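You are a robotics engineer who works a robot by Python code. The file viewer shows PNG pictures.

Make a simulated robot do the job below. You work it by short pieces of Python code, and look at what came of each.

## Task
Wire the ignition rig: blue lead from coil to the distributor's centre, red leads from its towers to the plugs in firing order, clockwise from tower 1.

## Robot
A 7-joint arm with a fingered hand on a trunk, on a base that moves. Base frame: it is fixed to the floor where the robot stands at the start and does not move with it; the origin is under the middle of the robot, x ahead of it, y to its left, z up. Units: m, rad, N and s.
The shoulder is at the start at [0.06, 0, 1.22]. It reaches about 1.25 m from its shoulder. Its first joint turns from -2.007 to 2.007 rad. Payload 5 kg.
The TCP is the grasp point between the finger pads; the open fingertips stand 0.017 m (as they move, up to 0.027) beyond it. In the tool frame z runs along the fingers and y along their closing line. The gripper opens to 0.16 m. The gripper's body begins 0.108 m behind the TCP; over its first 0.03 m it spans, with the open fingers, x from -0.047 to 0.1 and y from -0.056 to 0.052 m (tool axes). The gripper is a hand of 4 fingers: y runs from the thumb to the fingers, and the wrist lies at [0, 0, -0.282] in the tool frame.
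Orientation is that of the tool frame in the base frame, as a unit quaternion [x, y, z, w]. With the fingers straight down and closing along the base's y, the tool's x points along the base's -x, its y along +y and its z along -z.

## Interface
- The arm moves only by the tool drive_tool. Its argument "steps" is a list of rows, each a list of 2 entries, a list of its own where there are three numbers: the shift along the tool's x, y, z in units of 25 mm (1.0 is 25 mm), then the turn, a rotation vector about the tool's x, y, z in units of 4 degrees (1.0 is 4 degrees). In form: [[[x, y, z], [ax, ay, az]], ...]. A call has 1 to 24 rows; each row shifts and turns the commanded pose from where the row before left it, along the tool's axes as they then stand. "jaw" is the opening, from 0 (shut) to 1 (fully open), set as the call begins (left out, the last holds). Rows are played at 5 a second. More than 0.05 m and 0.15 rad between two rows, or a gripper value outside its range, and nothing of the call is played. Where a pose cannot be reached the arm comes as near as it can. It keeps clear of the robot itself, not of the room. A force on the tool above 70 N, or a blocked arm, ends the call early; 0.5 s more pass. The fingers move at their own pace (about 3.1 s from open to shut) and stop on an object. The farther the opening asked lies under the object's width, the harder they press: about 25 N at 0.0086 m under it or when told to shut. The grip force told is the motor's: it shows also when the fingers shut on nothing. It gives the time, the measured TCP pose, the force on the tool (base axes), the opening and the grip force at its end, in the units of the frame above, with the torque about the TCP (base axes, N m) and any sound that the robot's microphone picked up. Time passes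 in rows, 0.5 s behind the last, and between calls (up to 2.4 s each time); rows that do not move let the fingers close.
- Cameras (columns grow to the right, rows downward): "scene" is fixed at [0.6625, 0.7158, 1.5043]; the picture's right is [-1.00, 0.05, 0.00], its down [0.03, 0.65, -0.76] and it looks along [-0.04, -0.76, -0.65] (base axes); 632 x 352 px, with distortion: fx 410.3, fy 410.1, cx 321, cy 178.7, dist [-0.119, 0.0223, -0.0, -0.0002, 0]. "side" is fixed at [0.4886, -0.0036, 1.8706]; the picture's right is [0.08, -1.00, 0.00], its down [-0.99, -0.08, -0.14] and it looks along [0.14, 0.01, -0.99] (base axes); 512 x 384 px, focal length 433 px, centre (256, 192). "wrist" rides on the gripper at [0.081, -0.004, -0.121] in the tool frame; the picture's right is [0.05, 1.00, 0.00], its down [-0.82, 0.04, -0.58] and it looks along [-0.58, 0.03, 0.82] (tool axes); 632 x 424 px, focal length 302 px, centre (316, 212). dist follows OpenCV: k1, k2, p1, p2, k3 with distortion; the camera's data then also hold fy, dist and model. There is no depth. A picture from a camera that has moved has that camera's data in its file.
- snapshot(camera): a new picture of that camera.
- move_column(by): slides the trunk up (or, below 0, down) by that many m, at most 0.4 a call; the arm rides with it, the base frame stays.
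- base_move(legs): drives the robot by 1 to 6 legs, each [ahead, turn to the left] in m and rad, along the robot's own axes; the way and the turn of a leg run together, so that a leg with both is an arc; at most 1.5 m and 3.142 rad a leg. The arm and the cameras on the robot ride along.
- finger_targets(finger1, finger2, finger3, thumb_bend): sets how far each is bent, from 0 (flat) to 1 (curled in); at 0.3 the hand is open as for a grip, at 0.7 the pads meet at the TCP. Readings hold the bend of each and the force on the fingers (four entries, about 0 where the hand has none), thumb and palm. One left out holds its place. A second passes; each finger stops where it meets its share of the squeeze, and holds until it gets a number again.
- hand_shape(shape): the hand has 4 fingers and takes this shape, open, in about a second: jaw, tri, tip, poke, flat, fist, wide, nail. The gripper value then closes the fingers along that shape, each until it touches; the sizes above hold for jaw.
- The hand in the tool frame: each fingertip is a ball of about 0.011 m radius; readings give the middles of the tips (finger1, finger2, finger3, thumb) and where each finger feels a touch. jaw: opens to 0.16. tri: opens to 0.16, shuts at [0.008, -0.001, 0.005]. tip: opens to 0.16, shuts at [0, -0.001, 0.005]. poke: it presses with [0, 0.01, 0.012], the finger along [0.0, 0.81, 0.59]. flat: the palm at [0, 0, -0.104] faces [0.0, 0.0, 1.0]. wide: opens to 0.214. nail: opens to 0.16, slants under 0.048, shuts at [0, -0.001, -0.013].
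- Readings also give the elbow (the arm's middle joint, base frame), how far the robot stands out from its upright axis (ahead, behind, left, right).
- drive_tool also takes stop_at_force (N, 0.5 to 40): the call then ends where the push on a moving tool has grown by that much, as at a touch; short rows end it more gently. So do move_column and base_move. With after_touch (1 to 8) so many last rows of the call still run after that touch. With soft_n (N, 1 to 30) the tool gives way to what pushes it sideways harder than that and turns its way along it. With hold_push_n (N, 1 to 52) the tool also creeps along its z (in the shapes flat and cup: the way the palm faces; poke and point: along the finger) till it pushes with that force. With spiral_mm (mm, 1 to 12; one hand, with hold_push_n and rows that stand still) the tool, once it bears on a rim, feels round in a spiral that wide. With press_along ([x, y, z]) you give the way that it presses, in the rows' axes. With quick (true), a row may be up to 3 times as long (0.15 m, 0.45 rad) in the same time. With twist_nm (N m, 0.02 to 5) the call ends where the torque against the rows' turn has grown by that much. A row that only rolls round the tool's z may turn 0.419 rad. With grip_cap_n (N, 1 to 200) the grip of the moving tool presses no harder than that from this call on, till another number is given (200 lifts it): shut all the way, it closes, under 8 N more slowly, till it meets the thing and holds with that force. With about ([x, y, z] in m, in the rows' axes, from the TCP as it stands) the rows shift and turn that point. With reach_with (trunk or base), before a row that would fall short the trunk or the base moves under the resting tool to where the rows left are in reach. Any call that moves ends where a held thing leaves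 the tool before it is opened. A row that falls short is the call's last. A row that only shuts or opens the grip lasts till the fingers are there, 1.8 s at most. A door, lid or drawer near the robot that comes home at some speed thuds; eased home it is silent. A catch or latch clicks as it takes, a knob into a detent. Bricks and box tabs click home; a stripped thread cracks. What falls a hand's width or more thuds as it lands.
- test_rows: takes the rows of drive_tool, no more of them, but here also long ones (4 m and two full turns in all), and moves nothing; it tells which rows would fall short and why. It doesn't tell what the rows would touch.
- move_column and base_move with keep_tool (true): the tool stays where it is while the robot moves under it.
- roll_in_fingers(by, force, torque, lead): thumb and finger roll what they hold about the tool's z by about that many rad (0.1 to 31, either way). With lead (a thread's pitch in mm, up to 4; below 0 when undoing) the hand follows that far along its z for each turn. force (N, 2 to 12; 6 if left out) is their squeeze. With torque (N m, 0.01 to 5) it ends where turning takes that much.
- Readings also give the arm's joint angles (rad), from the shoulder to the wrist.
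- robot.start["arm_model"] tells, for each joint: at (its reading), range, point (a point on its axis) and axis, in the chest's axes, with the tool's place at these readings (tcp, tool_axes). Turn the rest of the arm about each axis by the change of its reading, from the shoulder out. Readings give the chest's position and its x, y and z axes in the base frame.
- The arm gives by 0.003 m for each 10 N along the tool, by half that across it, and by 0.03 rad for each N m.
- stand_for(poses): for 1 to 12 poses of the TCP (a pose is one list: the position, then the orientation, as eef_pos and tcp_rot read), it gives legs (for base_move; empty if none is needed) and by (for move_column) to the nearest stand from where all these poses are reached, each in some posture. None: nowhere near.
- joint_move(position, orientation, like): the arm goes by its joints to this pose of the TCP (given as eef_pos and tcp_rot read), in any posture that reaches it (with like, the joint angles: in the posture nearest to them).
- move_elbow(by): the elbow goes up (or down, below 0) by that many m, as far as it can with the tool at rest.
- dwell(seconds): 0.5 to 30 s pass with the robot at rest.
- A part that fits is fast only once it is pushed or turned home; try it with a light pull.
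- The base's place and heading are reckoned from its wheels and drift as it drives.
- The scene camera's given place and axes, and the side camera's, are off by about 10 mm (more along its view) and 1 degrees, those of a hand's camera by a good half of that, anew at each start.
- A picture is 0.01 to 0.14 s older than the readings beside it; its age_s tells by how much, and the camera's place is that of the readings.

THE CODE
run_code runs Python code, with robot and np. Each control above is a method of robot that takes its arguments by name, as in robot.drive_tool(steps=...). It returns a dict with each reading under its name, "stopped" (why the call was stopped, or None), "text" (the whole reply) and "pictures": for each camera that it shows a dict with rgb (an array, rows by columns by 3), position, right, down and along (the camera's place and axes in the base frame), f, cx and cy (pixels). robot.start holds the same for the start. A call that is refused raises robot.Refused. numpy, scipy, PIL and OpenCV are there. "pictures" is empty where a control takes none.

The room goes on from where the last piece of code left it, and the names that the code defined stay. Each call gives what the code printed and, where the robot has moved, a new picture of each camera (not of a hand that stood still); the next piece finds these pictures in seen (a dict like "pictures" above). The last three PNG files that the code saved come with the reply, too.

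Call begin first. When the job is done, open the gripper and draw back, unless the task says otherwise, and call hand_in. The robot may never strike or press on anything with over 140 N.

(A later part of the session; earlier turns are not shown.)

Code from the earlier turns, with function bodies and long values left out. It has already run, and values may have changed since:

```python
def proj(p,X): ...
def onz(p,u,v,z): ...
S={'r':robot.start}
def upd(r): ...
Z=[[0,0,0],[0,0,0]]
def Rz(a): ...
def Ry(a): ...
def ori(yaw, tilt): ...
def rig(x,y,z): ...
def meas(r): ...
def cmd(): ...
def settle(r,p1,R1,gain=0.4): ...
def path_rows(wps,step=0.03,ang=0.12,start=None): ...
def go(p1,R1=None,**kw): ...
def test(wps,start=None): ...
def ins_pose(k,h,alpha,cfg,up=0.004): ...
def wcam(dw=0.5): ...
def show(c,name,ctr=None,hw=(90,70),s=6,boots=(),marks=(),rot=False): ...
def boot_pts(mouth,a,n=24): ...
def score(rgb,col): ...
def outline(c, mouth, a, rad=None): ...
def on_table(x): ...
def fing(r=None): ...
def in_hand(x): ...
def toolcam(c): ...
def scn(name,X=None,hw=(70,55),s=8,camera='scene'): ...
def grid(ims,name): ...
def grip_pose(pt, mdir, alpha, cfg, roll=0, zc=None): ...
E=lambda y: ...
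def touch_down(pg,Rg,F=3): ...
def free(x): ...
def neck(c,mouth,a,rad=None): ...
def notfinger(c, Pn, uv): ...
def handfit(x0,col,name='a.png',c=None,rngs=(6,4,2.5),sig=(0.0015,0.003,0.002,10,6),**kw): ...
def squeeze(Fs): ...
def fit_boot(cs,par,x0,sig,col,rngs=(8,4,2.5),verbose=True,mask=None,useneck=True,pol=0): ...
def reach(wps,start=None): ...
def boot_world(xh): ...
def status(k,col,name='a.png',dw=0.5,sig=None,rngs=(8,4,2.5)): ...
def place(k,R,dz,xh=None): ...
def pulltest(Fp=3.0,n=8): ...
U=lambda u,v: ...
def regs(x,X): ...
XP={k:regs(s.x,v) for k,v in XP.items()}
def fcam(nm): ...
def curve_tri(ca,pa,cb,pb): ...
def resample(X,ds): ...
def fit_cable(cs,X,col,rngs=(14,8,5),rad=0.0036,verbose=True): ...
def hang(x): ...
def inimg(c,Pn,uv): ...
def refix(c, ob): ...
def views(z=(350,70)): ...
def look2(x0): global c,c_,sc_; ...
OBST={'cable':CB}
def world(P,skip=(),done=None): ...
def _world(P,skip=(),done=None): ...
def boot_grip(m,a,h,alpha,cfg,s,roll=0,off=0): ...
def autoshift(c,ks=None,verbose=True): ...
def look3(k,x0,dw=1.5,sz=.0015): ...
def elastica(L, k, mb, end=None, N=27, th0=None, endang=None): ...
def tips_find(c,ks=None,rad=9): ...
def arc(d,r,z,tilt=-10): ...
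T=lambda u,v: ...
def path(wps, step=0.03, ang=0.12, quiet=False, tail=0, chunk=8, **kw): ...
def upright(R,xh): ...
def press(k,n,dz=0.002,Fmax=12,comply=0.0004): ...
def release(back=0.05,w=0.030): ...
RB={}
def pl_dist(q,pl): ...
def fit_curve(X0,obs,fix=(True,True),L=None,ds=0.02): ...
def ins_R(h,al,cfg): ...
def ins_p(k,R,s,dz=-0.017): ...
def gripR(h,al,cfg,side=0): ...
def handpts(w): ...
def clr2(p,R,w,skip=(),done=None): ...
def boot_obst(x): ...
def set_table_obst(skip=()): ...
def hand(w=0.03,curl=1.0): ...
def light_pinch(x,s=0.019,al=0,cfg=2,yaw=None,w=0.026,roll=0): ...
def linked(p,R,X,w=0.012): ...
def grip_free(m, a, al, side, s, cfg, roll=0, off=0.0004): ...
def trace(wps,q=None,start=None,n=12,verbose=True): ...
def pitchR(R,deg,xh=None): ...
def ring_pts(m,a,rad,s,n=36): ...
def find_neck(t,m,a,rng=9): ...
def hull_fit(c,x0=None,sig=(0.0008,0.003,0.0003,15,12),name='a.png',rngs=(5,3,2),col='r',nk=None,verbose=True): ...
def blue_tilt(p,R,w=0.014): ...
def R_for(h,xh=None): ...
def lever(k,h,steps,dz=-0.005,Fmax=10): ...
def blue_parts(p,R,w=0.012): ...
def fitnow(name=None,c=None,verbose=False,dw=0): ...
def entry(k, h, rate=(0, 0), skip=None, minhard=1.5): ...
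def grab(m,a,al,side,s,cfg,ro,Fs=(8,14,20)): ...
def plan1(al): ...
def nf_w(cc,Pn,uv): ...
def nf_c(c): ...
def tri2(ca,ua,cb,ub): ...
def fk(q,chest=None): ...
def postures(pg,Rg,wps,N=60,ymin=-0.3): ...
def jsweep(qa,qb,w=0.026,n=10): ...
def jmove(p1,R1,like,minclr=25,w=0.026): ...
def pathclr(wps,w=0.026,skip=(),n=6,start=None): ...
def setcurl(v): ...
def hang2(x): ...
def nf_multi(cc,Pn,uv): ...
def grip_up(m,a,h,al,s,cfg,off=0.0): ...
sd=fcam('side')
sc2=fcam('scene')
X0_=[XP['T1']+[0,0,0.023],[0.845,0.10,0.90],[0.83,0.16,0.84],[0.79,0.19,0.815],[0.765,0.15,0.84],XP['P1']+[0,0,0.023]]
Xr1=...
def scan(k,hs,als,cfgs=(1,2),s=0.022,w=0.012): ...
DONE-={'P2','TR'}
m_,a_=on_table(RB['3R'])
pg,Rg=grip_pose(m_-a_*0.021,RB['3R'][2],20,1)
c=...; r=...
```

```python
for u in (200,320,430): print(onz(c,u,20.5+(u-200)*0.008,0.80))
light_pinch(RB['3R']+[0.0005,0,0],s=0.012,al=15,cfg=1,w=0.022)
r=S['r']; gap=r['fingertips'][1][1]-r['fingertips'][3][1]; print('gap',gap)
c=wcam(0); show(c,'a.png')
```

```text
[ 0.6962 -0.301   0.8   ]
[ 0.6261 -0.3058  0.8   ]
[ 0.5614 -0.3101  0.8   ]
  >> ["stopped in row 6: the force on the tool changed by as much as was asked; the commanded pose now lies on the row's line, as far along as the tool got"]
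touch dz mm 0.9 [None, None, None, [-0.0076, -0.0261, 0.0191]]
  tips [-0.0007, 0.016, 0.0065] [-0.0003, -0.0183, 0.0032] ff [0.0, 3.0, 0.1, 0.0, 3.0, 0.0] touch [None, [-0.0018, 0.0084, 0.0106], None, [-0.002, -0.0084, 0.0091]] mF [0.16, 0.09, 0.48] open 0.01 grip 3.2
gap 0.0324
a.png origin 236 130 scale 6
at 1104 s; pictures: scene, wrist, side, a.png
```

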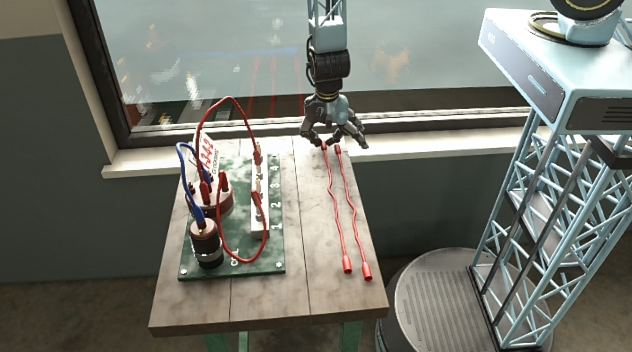

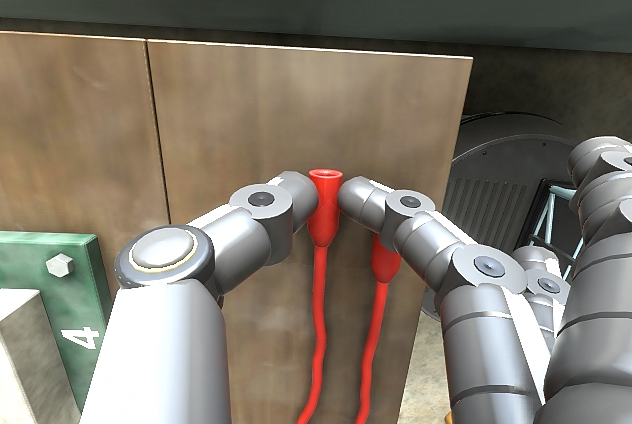

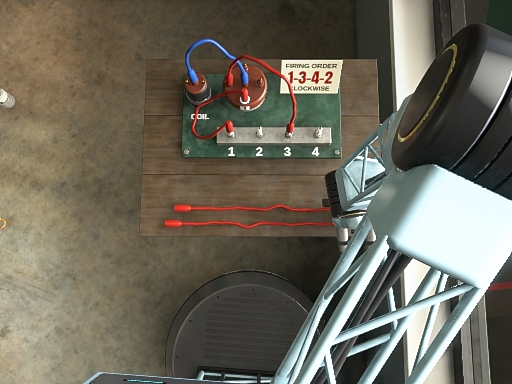

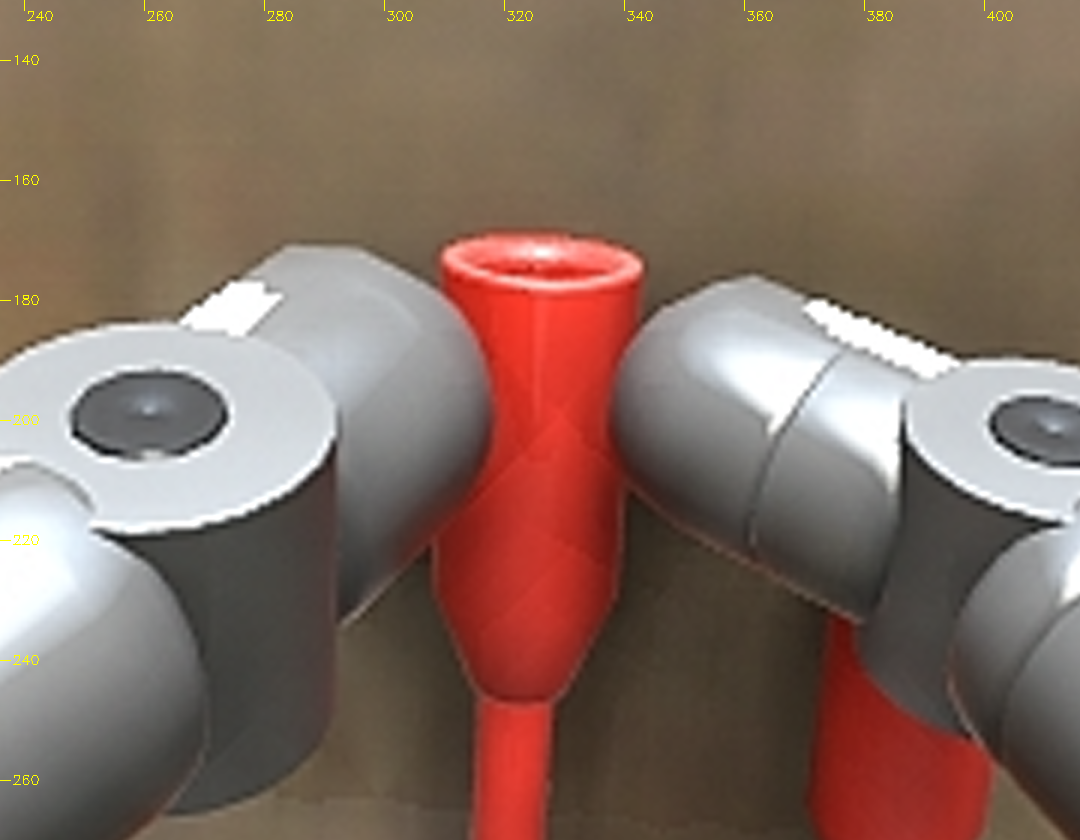

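```python
p,R=cmd(); p1=np.array([p[0]+0.009,-0.379,p[2]+0.001]); trace([(p1,R)])
r=go(p1,R,step=0.012,stop_at_force=4); fing(); print(r['stands out'])
if not r['stopped']:
    r=go(p1+[0,0,-0.012],R,step=0.004,quiet=True)
    r=upd(robot.drive_tool(steps=[Z]*5,jaw=0.03/0.16,grip_cap_n=200))
    p,R=cmd(); r=go(p-R[:,2]*0.035,R,step=0.01,tail=3,quiet=True); c=wcam(0.5); show(c,'a.png',ctr=(326,170),hw=(90,80))
```

```text
[ 0.63 -0.38  0.82] q [ 0.48  1.06 -0.14  2.   -2.2   0.12 -1.55] elbow [ 0.58 -0.22  1.55] err 0.2
  >> ['stopped in row 10: the held thing left the tool; the commanded pose is now the measured one']
pos [0.6236, -0.343, 0.823] q [0.725, -0.676, 0.095, 0.091] F [0.7, 0.3, 0.0] T [0.0, 0.01, 0.02] open 0.0 ff 2.5 stop stopped in row 10: the held thing left the tool; the commanded pose is now the measured one t 1108.8
  err mm [-3.3 36.  -0.3] deg [-0.08  0.12  0.13] q [0.466, 1.052, -0.091, 2.054, -2.197, 0.178, -1.52] elbow [0.5847, -0.2101, 1.5526]
  tips [-0.0004, 0.009, 0.0058] [0.0002, -0.0124, 0.0039] ff [0.0, 0.0, 0.0, 0.1, 0.1, 0.1] touch None mF None open 0.0 grip 2.5
[0.577, 0.31, 0.35, 0.407]
at 1109 s; pictures: scene, wrist, side
```

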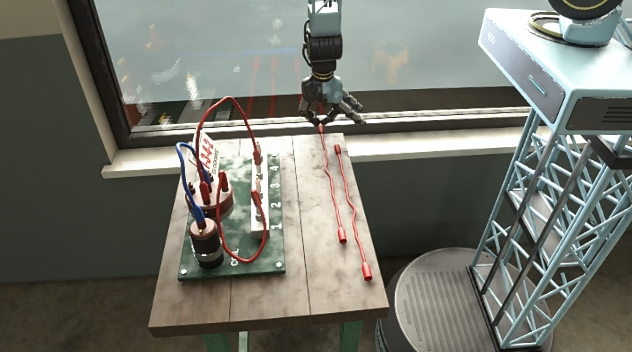

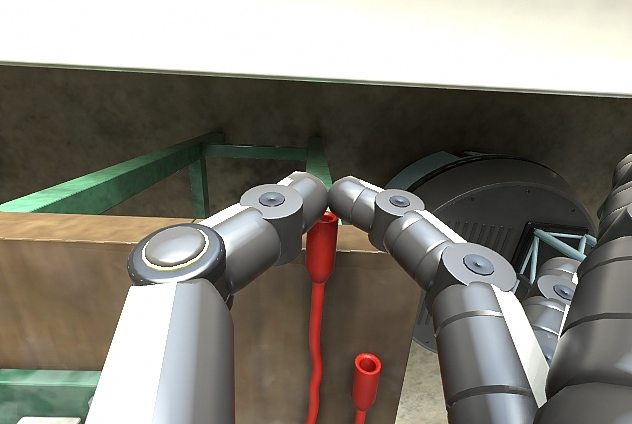

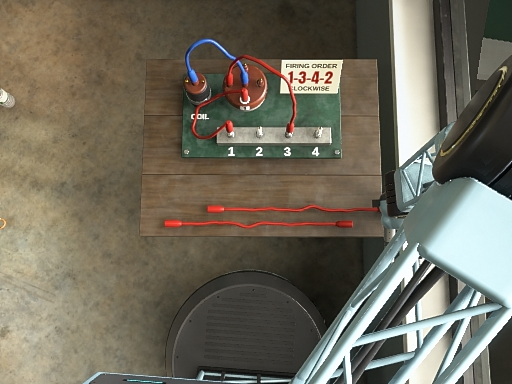

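```python
p,R=cmd()
r=go(np.array([0.623,-0.312,0.85]),ori(93,-20),jaw=0.028/0.16,grip_cap_n=200,step=0.01,tail=2,quiet=True); c=wcam(0.5)
from scipy import ndimage as ndi
def redblob(c,X,rad=45):
    u,v=proj(c,X); mk_=score(c['rgb'],'r')>0.25; d=ndi.distance_transform_edt(mk_); yy,xx=np.mgrid[:d.shape[0],:d.shape[1]]
    d=d*((xx-u)**2+(yy-v)**2<rad**2); k=d>0.8*d.max(); return xx[k].mean()+0.5,yy[k].mean()+0.5,d.max()
u,v,dd=redblob(c,np.array([0.622,-0.315,0.8085])); ctr=onz(c,u,v,0.8085); print(u,v,dd,ctr)
xf=fit_boot([c],free,np.r_[ctr+[0.001,-0.016,0],-86,0],(0.004,0.005,0.001,8,5),'r',rngs=(9,4,2.5),mask=nf_c(c)); mf,af=free(xf); print(mf,af)
show(c,'a.png',ctr=proj(c,mf-af*0.02),boots=[(mf,af)],marks=[np.array([x_,-0.3058+(x_-0.6261)*0.068,0.8]) for x_ in np.arange(0.59,0.66,0.01)])
for s_ in (0.018,0.021):
    print(s_,[(al,clr2(*grip_free(mf,af,al,0,s_,1,0),0.026)[0]) for al in (15,20,25,30,35)])
```

```text
326.03684210526313 187.75263157894736 14.0 [ 0.6223 -0.3127  0.8085]
fit [  0.6234  -0.3309   0.8086 -86.8655  -4.2898] n [31] [11] med px 0.35
[ 0.6234 -0.3309  0.8086] [ 0.0545 -0.9957  0.0748]
a.png origin 235 119 scale 6
0.018 [(15, (-0.5, 'ttip', 'table')), (20, (-0.6, 'ttip', 'table')), (25, (-0.7, 'ttip', 'table')), (30, (-0.8, 'ttip', 'table')), (35, (-0.9, 'ttip', 'table'))]
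0.021 [(15, (-2.6, 'ttip', 'table')), (20, (-2.6, 'ttip', 'table')), (25, (-2.7, 'ttip', 'table')), (30, (-2.8, 'ttip', 'table')), (35, (-2.9, 'ttip', 'table'))]
at 1111 s; pictures: scene, wrist, side, a.png
```

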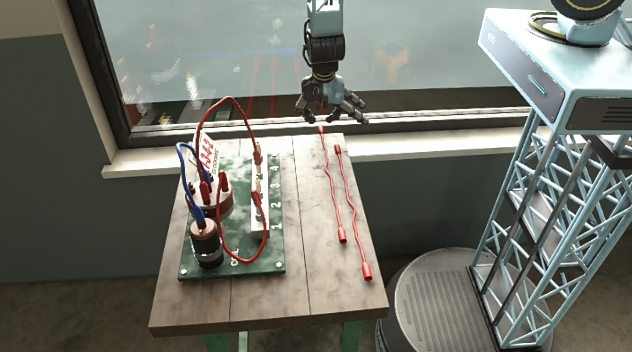

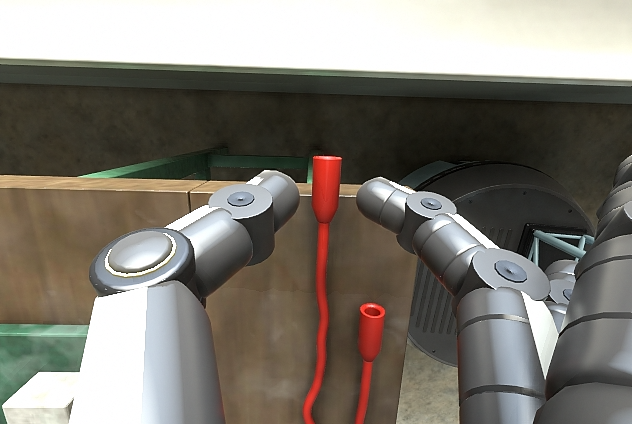

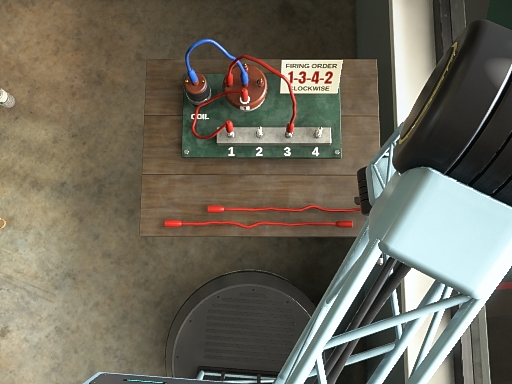

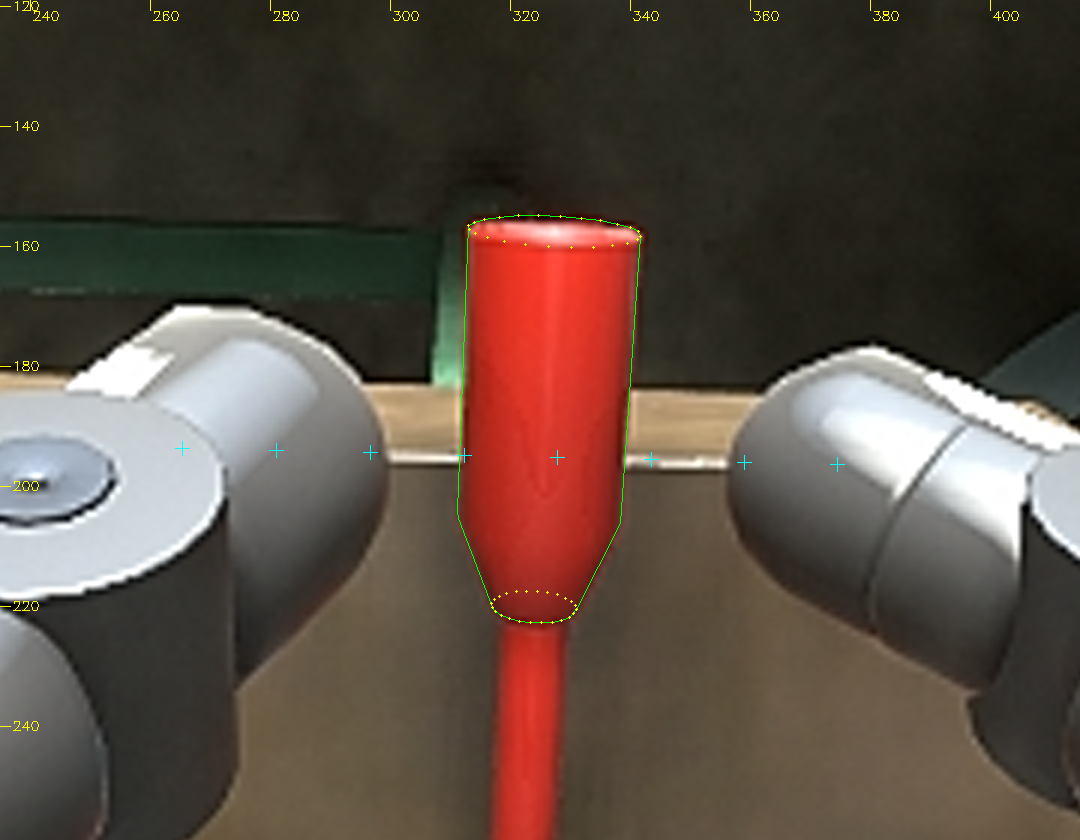

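```python
m1=np.r_[mf[:2],0.8092]; a1=Rz(-87)@np.array([1.,0,0])
pg,Rg=grip_free(m1,a1,18,0,0.012,1,0,off=0.0); print(clr2(pg,Rg,0.028))
r=go(pg-Rg[:,2]*0.012,Rg,step=0.01,quiet=True); r=go(pg,Rg,step=0.003,stop_at_force=3,tail=1,quiet=True)
if not r['stopped']:
    r=upd(robot.drive_tool(steps=[Z]*8,jaw=0,grip_cap_n=3)); fing()
    gap=r['fingertips'][1][1]-r['fingertips'][3][1]; print('gap',round(gap*1000,1))
    if gap>0.034:
        r=go(pg+a1*0.052+[0,0,-0.003],Rg,step=0.008,stop_at_force=4,grip_cap_n=6,quiet=True); fing(); print(r['stands out'])
        r=go(cmd()[0]+[0,0,-0.006],Rg,step=0.003,quiet=True)
        r=upd(robot.drive_tool(steps=[Z]*5,jaw=0.03/0.16,grip_cap_n=200))
        p,R=cmd(); r=go(p-R[:,2]*0.035,R,step=0.01,tail=3,quiet=True); c=wcam(0.5); show(c,'a.png',ctr=(326,170),hw=(90,80))
```

```text
((5.1, 'ttip', 'table'), (99, '', ''))
  tips [0.0, 0.0161, 0.0067] [0.0, -0.0182, 0.0051] ff [0.0, 3.6, 0.1, 0.0, 3.6, 0.1] touch [None, [0.0001, 0.008, 0.0068], None, [0.0004, -0.0077, 0.0039]] mF [-0.06, -0.16, 0.17] open 0.0107 grip 2.5
gap 34.3
  tips [0.0, 0.0161, 0.0067] [-0.0004, -0.0185, 0.0042] ff [0.0, 6.4, 0.0, 0.1, 6.4, 0.0] touch [None, [-0.0002, 0.0079, 0.0065], None, [-0.0004, -0.0083, 0.0038]] mF None open 0.011 grip 5.7
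[0.579, 0.31, 0.35, 0.426]
a.png origin 236 90 scale 6
at 1123 s; pictures: scene, wrist, side, a.png
```

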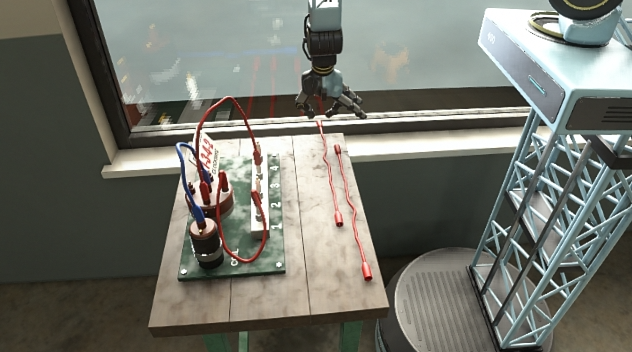

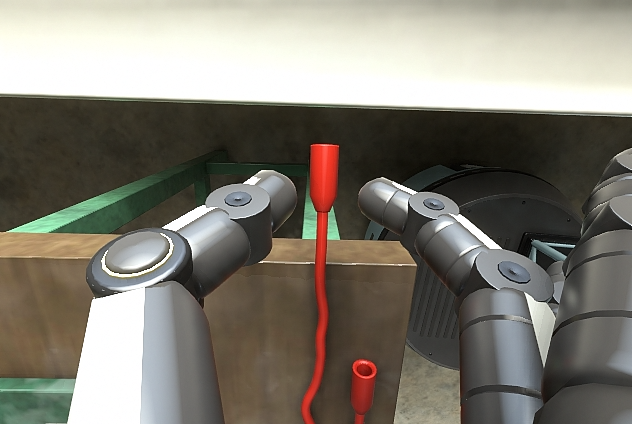

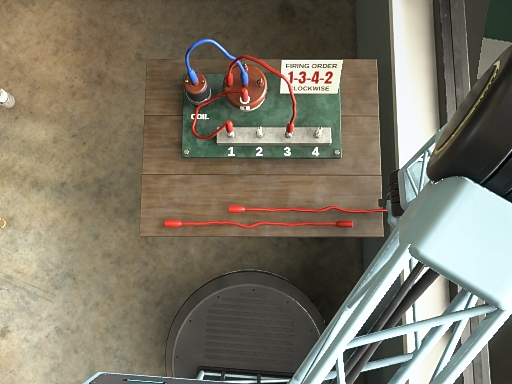

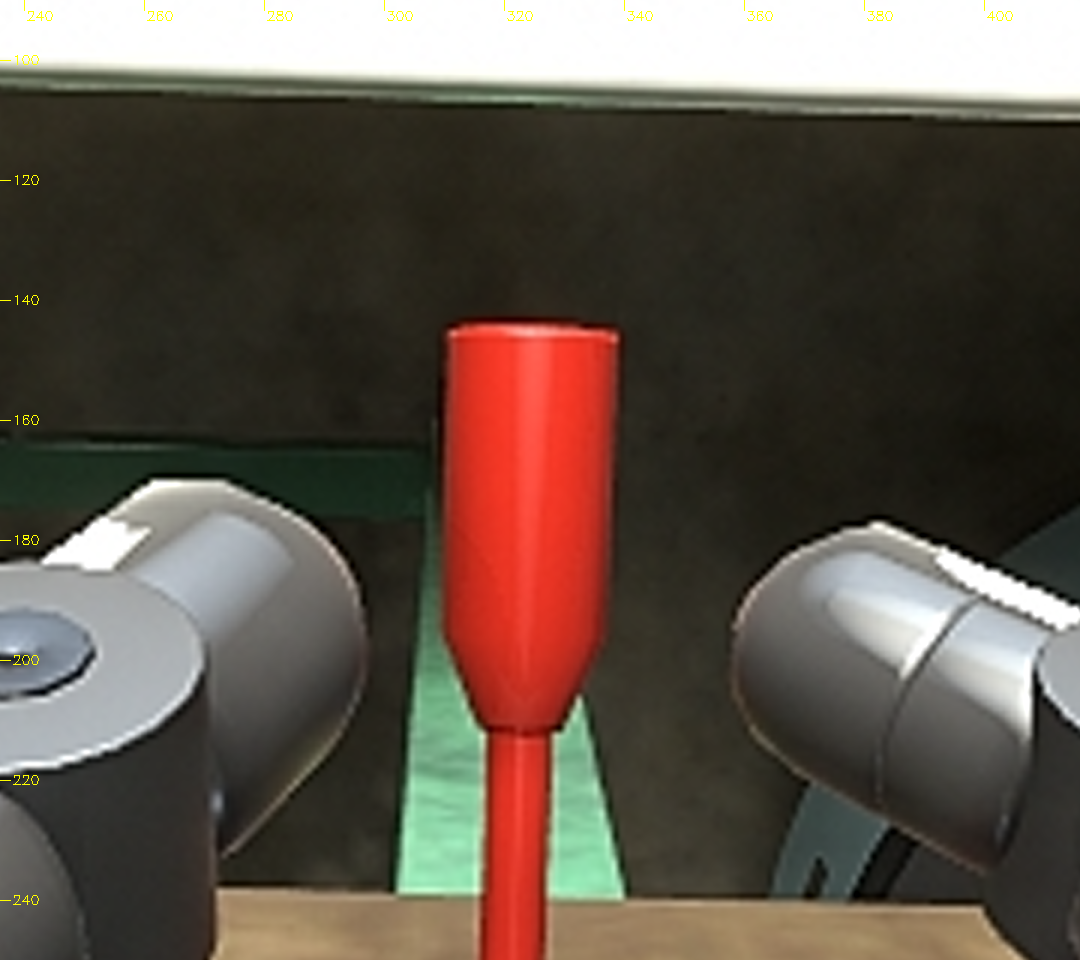

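```python
c1=c; p,R=cmd(); r=go(p+R[:,1]*0.03,R,quiet=True); c2=wcam(0.5)
x0=np.r_[m1+a1*0.052+[0,0,-0.008],-87,3]
xf=fit_boot([c1,c2],free,x0,(0.004,0.005,0.005,6,8),'r',rngs=(9,4,2.5),mask=nf_multi); mf,af=free(xf); print(mf,af)
show(c2,'a.png',ctr=proj(c2,mf-af*0.02),hw=(60,50),boots=[(mf,af)])
pg,Rg=grip_free(mf,af,33,0,0.023,1,0,off=0.0003); setcurl(1); print(clr2(pg,Rg,0.028)); trace([(pg-Rg[:,2]*0.03,Rg),(pg,Rg)])
r=go(pg-Rg[:,2]*0.03,Rg,quiet=True); r=go(pg,Rg,step=0.005,stop_at_force=3,tail=1,quiet=True); c=wcam(0.5)
x=handfit(np.array([0,-0.001,0.023,33,0]),'r','b.png',c=c,sig=(0.002,0.002,0.002,4,4),rngs=(5,3,2.5))
```

```text
fit [  0.6252  -0.3824   0.7959 -87.1884  -0.8469] n [32, 25] [11, 0] med px 0.55
[ 0.6252 -0.3824  0.7959] [ 0.049  -0.9987  0.0148]
a.png origin 214 126 scale 6
((8.0, 'f3', 'table'), (99, '', ''))
   [ 0.62 -0.34  0.82] q [ 0.35  1.12 -0.06  2.11 -2.14  0.59 -1.39] elbow [ 0.62 -0.16  1.52] err 0.2
   [ 0.62 -0.36  0.8 ] q [ 0.37  1.17 -0.06  2.06 -2.18  0.59 -1.38] elbow [ 0.62 -0.18  1.5 ] err 0.2
fit [ 0.0024 -0.0012  0.023  43.5112 -0.5839] n [32] [11] med px 0.18
b.png origin 236 130 scale 6
at 1128 s; pictures: scene, wrist, side, a.png, b.png
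```

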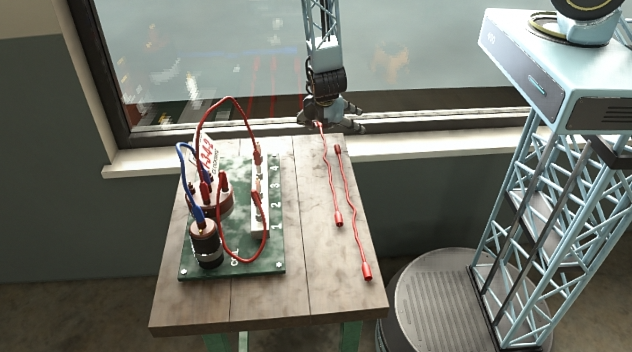

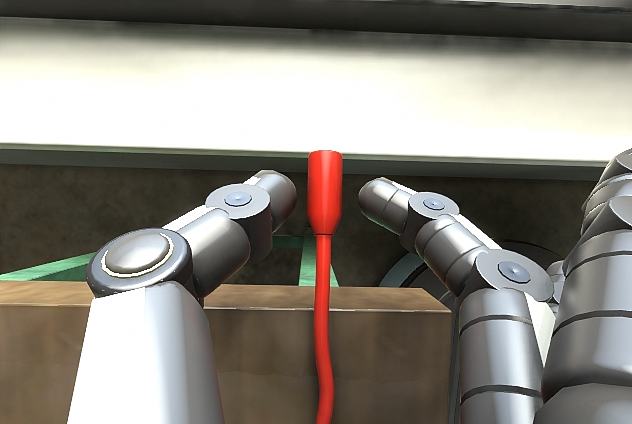

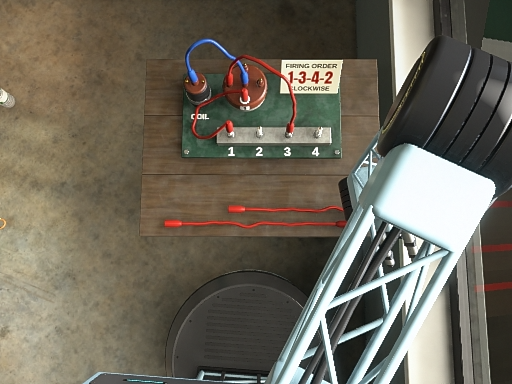

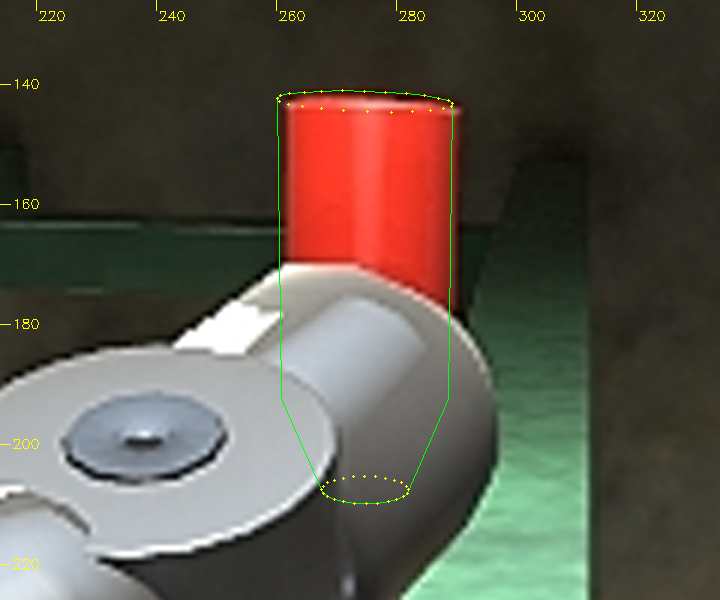

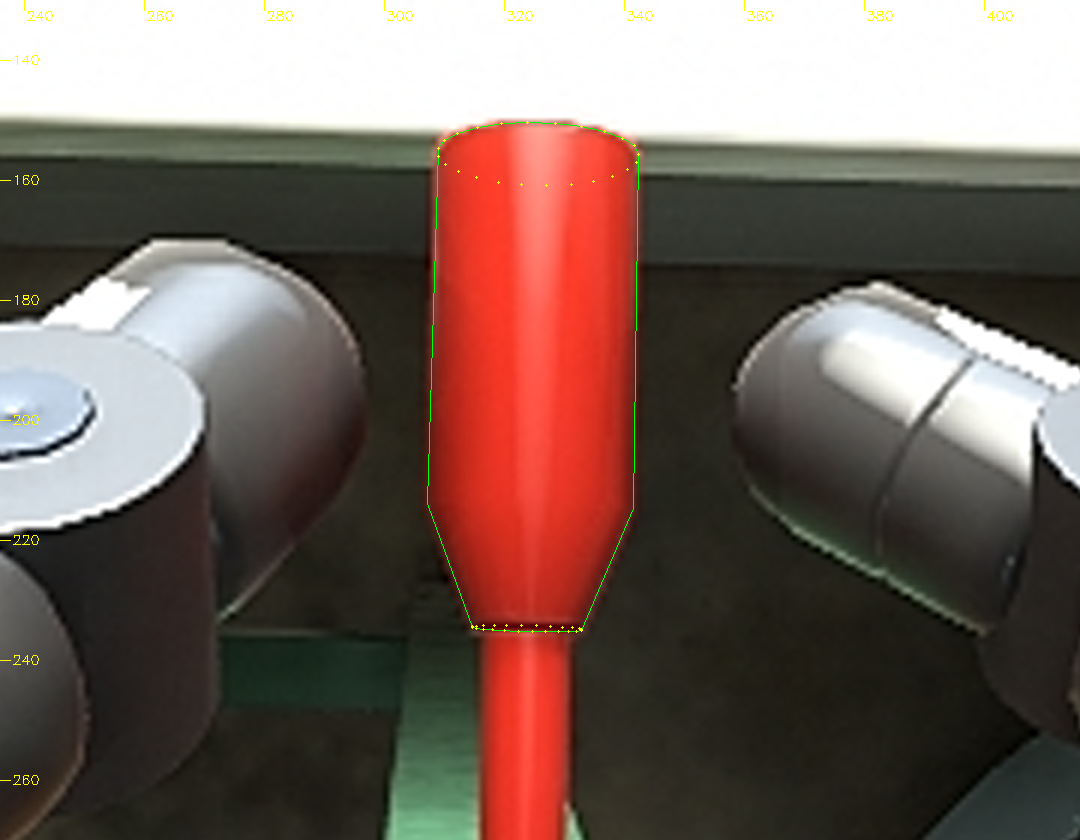

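```python
mw,aw=boot_world(S['xh'])
pg,Rg=grip_free(mw,aw,37,0,0.023,1,0,off=0.0010)
r=go(pg,Rg,step=0.004,tail=1,quiet=True)
r=upd(robot.drive_tool(steps=[Z]*8,jaw=0,grip_cap_n=3)); fing()
gap=r['fingertips'][1][1]-r['fingertips'][3][1]; print('gap',round(gap*1000,1)); S['xh']=np.array([0.001,0,0.023,37,0])
if gap>0.034:
    squeeze((8,14,20)); fitnow('a.png')
    R1=ori(93,-37)
    wps=[(pg+[0,-0.002,0.045],R1),(np.array([0.615,-0.25,0.845]),R1),(np.array([0.61,-0.16,0.845]),R1)]
    pathclr(wps,0.012); r=path(wps,step=0.02); fitnow('b.png')
```

```text
tips [-0.0005, 0.0183, 0.0067] [-0.0004, -0.0178, 0.0043] ff [0.0, 3.1, 0.1, 0.0, 3.2, 0.0] touch [None, [0.0, 0.0084, 0.0058], None, [0.0009, -0.006, 0.0046]] mF [-0.03, 0.11, -0.02] open 0.0114 grip 2.8
gap 36.1
  tips [-0.0006, 0.0169, 0.0064] [0.0003, -0.017, 0.0037] ff [0.0, 18.3, 0.0, 0.0, 18.4, 0.0] touch [None, [0.0009, 0.0089, 0.006], None, [0.0005, -0.0064, 0.0038]] mF [0.28, 0.02, 0.24] open 0.0109 grip 20.0
a.png origin 236 130 scale 6
t 1134.9 xh [-0.0027  0.0016  0.0224 39.0522  0.3167]
    ((15.0, 'f3', 'table'), (99, '', ''))
    ((24.7, 'f3', 'table'), (99, '', ''))
    ((25.0, 'f3', 'table'), (99, '', ''))
pos [0.6097, -0.1594, 0.8447] q [0.688, -0.653, 0.231, 0.219] F [0.4, -0.5, 0.5] T [0.03, 0.02, -0.01] open 0.0109 ff 20.2 stop None t 1138.7
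  err mm [-0.3  0.6 -0.3] deg [-0.1  -0.02 -0.  ] q [0.068, 1.101, 0.091, 2.231, -1.845, 0.763, -1.307] elbow [0.644, -0.0255, 1.528]
b.png origin 236 130 scale 6
t 1138.7 xh [ 0.001   0.0018  0.0223 35.5963 -0.0781]
at 1139 s; pictures: scene, wrist, side, a.png, b.png
```

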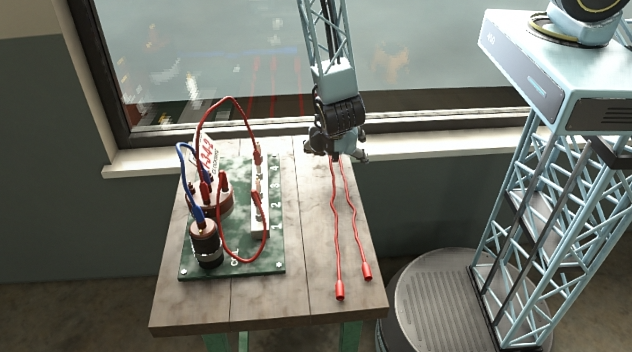

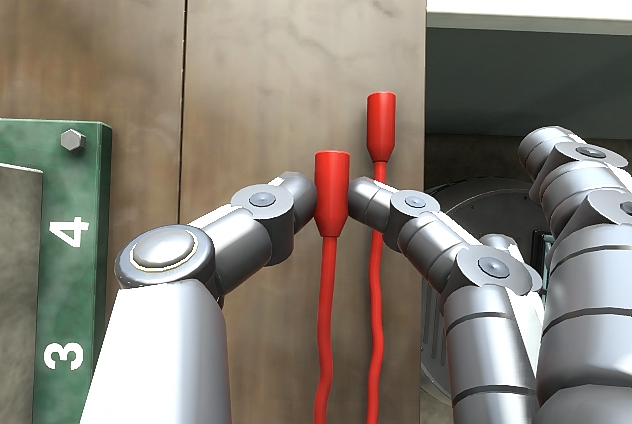

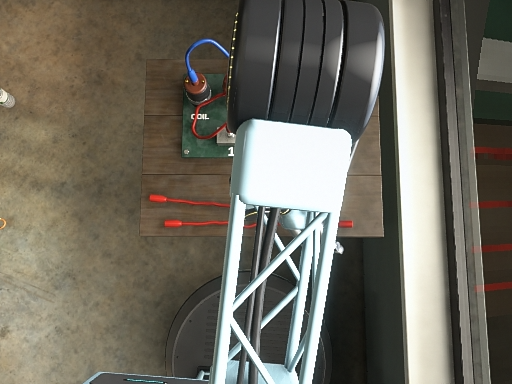

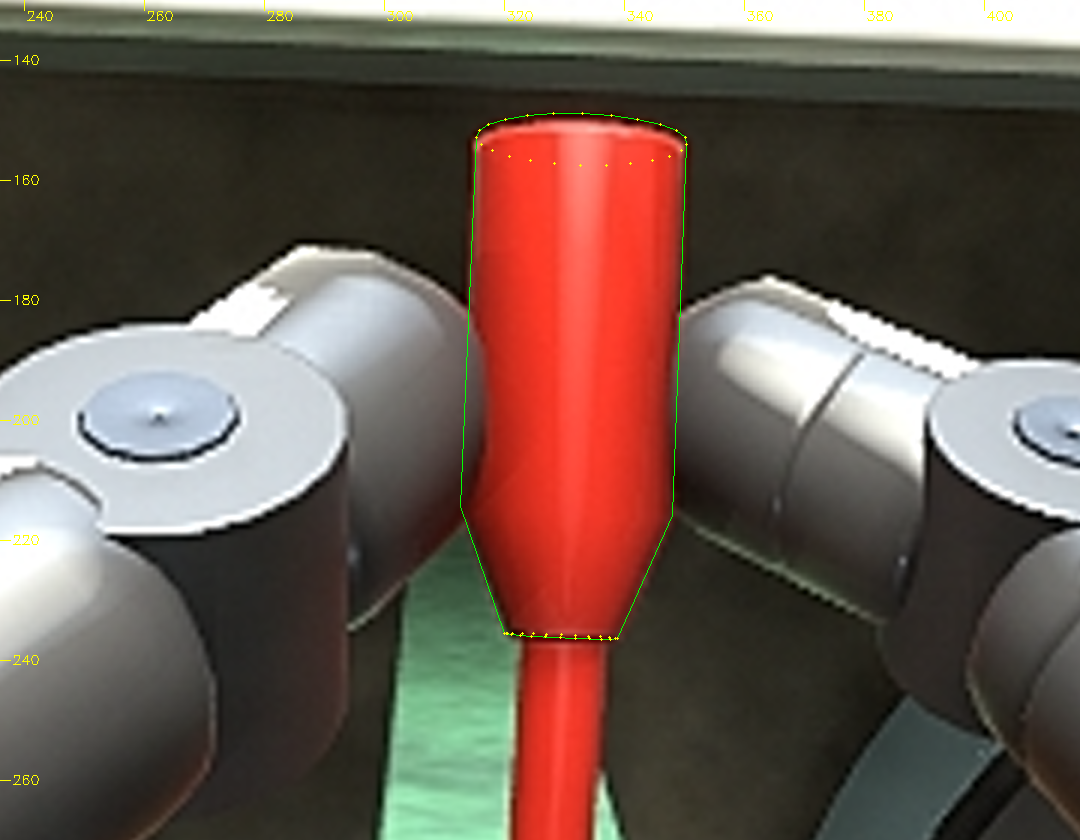

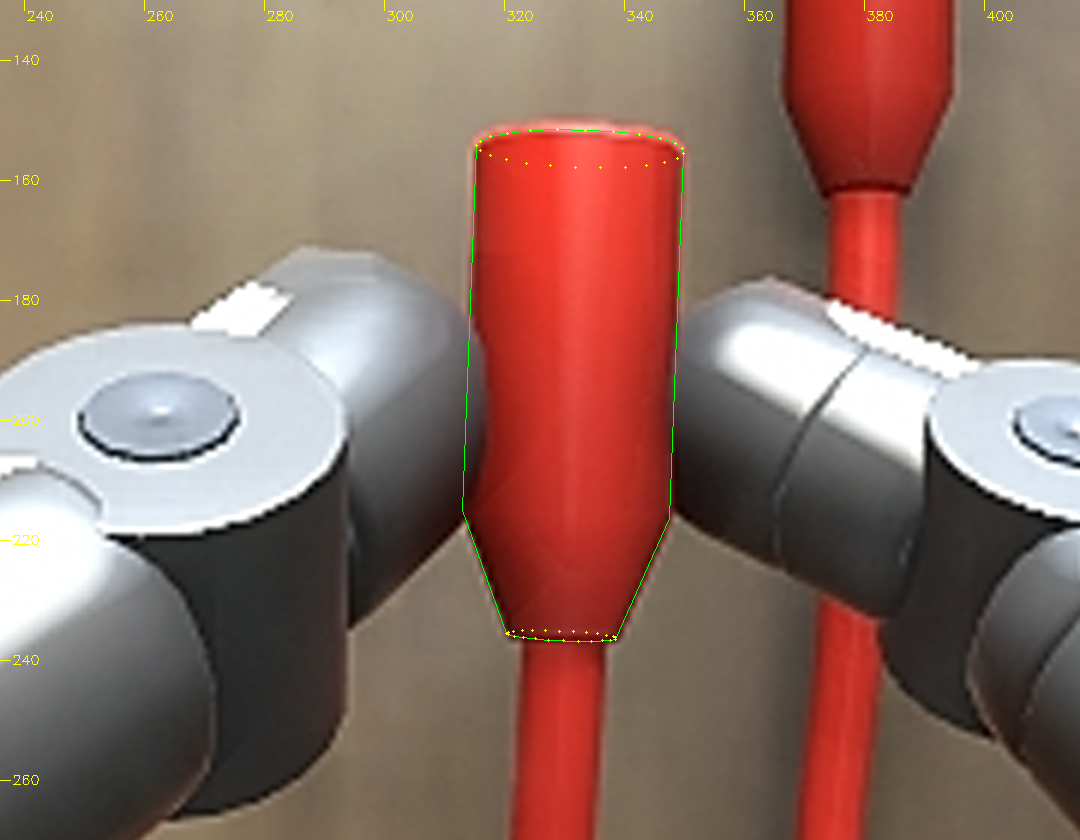

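```python
x=S['xh'].copy(); x[4]=0; x[3]=33; Rt=R_for(15,x)
wps=[(np.array([0.612,-0.04,0.848]),ori(93,-37)),(np.array([0.645,-0.01,0.90]),ori(40,-28)),(np.array([0.70,0.0,0.95]),ori(15,15)),(np.array([0.742,0.0,0.955]),Rt)]
q_,w_=trace(wps+[(place('P2',Rt,0.01,x),Rt),(place('P2',Rt,-0.018,x),Rt)]); hs=pathclr(wps+[(place('P2',Rt,0.01,x),Rt),(place('P2',Rt,-0.018,x),Rt)],0.012,('P2',))
if w_<0.002 and hs[0]>0 and reach(wps):
    r=path(wps,step=0.025,ang=0.12); fitnow('a.png')
```

```text
[ 0.61 -0.04  0.85] q [-0.08  1.11  0.22  2.19 -1.6   0.84 -1.34] elbow [0.64 0.04 1.53] err 0.2
   [ 0.64 -0.01  0.9 ] q [ 0.22  1.03  0.42  1.97 -0.88  0.87 -1.38] elbow [ 0.62 -0.08  1.57] err 0.2
   [0.7  0.   0.95] q [-0.24  0.78 -0.31  2.32 -0.97 -0.33 -0.81] elbow [0.55 0.08 1.67] err 0.2
   [0.74 0.   0.96] q [-0.29  1.13 -0.42  2.44 -0.34 -1.47 -1.29] elbow [0.63 0.12 1.52] err 0.2
   [0.78 0.01 0.94] q [-0.3   1.15 -0.41  2.35 -0.32 -1.4  -1.27] elbow [0.64 0.12 1.51] err 0.2
   [0.78 0.01 0.91] q [-0.29  1.21 -0.39  2.32 -0.29 -1.42 -1.28] elbow [0.65 0.12 1.48] err 0.2
    ((20.5, 'f3', 'table'), (99, '', ''))
    ((23.6, 'f3', 'table'), (54.3, 'wrist', 'r2'))
    ((59.1, 'f3', 'P1'), (62.8, 'f3', 'r1'))
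    ((40.2, 'ttip', 'P3'), (43.6, 'ttip', 'r2'))
    ((14.8, 'thumb', 'P3'), (14.0, 'f1', 'r1'))
    ((4.1, 'f3', 'P1'), (5.0, 'f3', 'r1'))
pos [0.7415, -0.001, 0.9554] q [-0.116, 0.871, 0.064, 0.473] F [-1.1, 0.2, -0.4] T [-0.02, 0.01, 0.01] open 0.0116 ff 19.8 stop None t 1147.2
  err mm [-0.5 -1.   0.4] deg [0.1  0.   0.23] q [-0.244, 1.114, -0.391, 2.443, -0.351, -1.454, -1.328] elbow [0.6329, 0.0947, 1.5287]
a.png origin 236 130 scale 6
t 1147.2 xh [-0.0029  0.003   0.023  25.6151 -3.5113]
at 1147 s; pictures: scene, wrist, side, a.png
```

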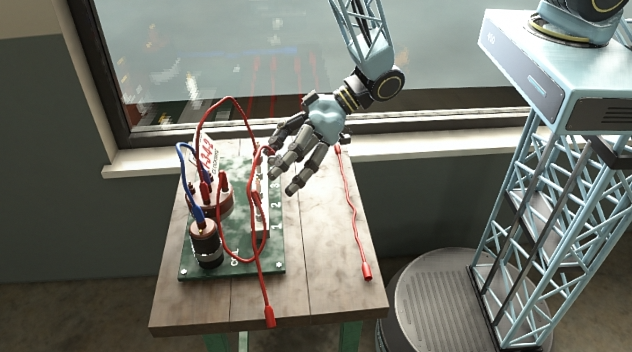

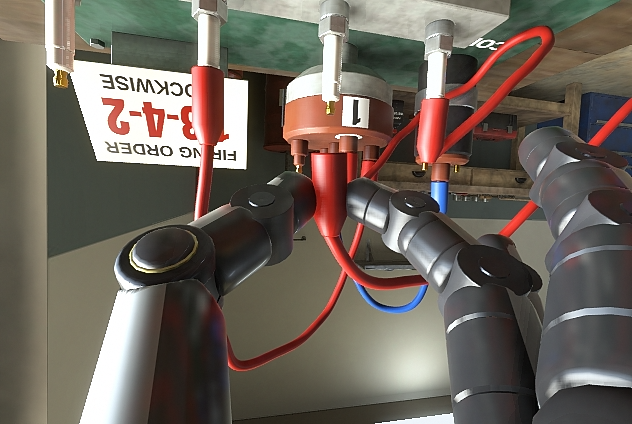

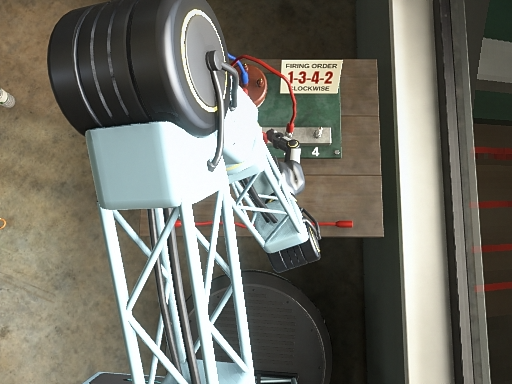

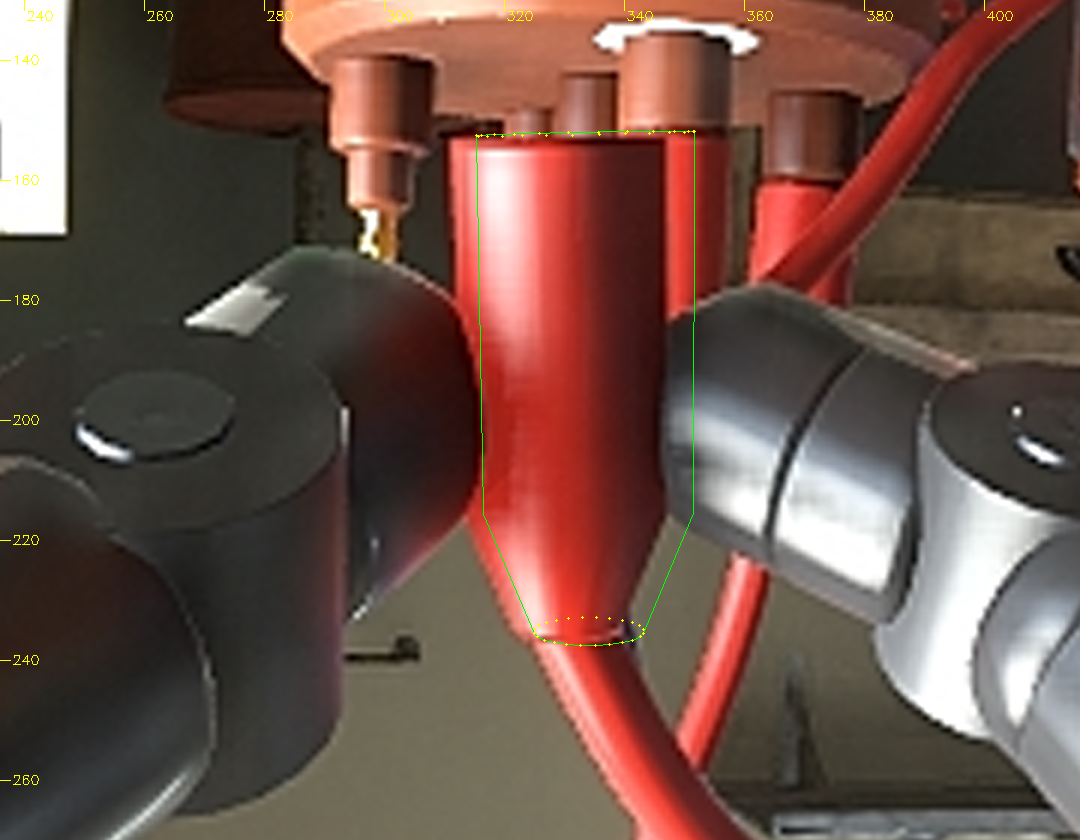

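```python
SIGT=(0.0004,0.0003,0.0006,8,3)
def fitT(name=None,x0=None):
    c=wcam(0); S['c']=c; x0=(S['xh'] if x0 is None else x0).copy()
    x=handfit(x0,'r',name,c=c,sig=SIGT,rngs=(4,3,2),verbose=False); print('t',S['r']['clock'],'xh',x); return x
x=fitT('a.png',np.array([0.0008,0.0012,0.0225,22,-5.5]))
h=15; xp=x.copy(); xp[3]-=3; Rt=R_for(h,xp); hd_,sf=clr2(place('P2',Rt,-0.018,xp),Rt,0.012,('P2',)); print(hd_,sf)
if hd_[0]>1 and 8<x[3]<32:
    r=go(place('P2',Rt,0.006,xp),Rt,step=0.012,quiet=True)
    x=fitT(); xp=x.copy(); xp[3]-=1.5; Rt=R_for(h,xp)
    show(S['c'],'b.png',ctr=(326,180),boots=[boot_world(x)],marks=[XP['P2']])
    r=path([(place('P2',Rt,0.002,xp),Rt),(place('P2',Rt,-0.005,xp),Rt)],step=0.003,ang=0.08,stop_at_force=3,tail=2)
    if not r['stopped']: sn=press('P2',3,0.002,Fmax=5); fing()
    x=fitT('c.png')
```

```text
a.png origin 236 130 scale 6
t 1147.2 xh [ 0.0005  0.0012  0.0226 19.5114 -6.6417]
(6.4, 'f3', 'P1') (6.7, 'f1', 'r1')
t 1152.3 xh [-0.0007  0.0014  0.0226 13.0753 -5.3054]
b.png origin 236 110 scale 6
pos [0.777, 0.0076, 0.9199] q [-0.073, 0.77, 0.12, 0.623] F [1.0, 0.8, 0.3] T [-0.02, -0.06, -0.03] open 0.0107 ff 20.2 stop None t 1155.3
  err mm [ 0.  -0.3  1. ] deg [ 0.14 -0.22  0.22] q [-0.12, 1.389, -0.255, 2.232, -0.265, -1.89, -1.349] elbow [0.6732, 0.0498, 1.3885]
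depth -6.6 z 0.9168 F [1.92, 1.33, 1.89] open 0.0103 None
depth -8.6 z 0.9166 F [1.69, 0.74, 3.5] open 0.0103 None
depth -10.6 z 0.9144 F [1.11, 0.43, 6.06] open 0.0103 None
  tips [-0.0001, 0.0167, 0.0062] [0.0003, -0.017, 0.0037] ff [0.1, 18.9, 0.0, 0.1, 18.7, 0.0] touch [None, [0.0003, 0.0088, 0.0052], None, [0.0002, -0.0066, 0.0049]] mF [1.11, 0.43, 6.06] open 0.0103 grip 20.1
c.png origin 236 130 scale 6
t 1159.3 xh [-0.0006  0.0018  0.0223  9.1431 -4.3463]
at 1159 s; pictures: scene, wrist, side, a.png, b.png, c.png
```

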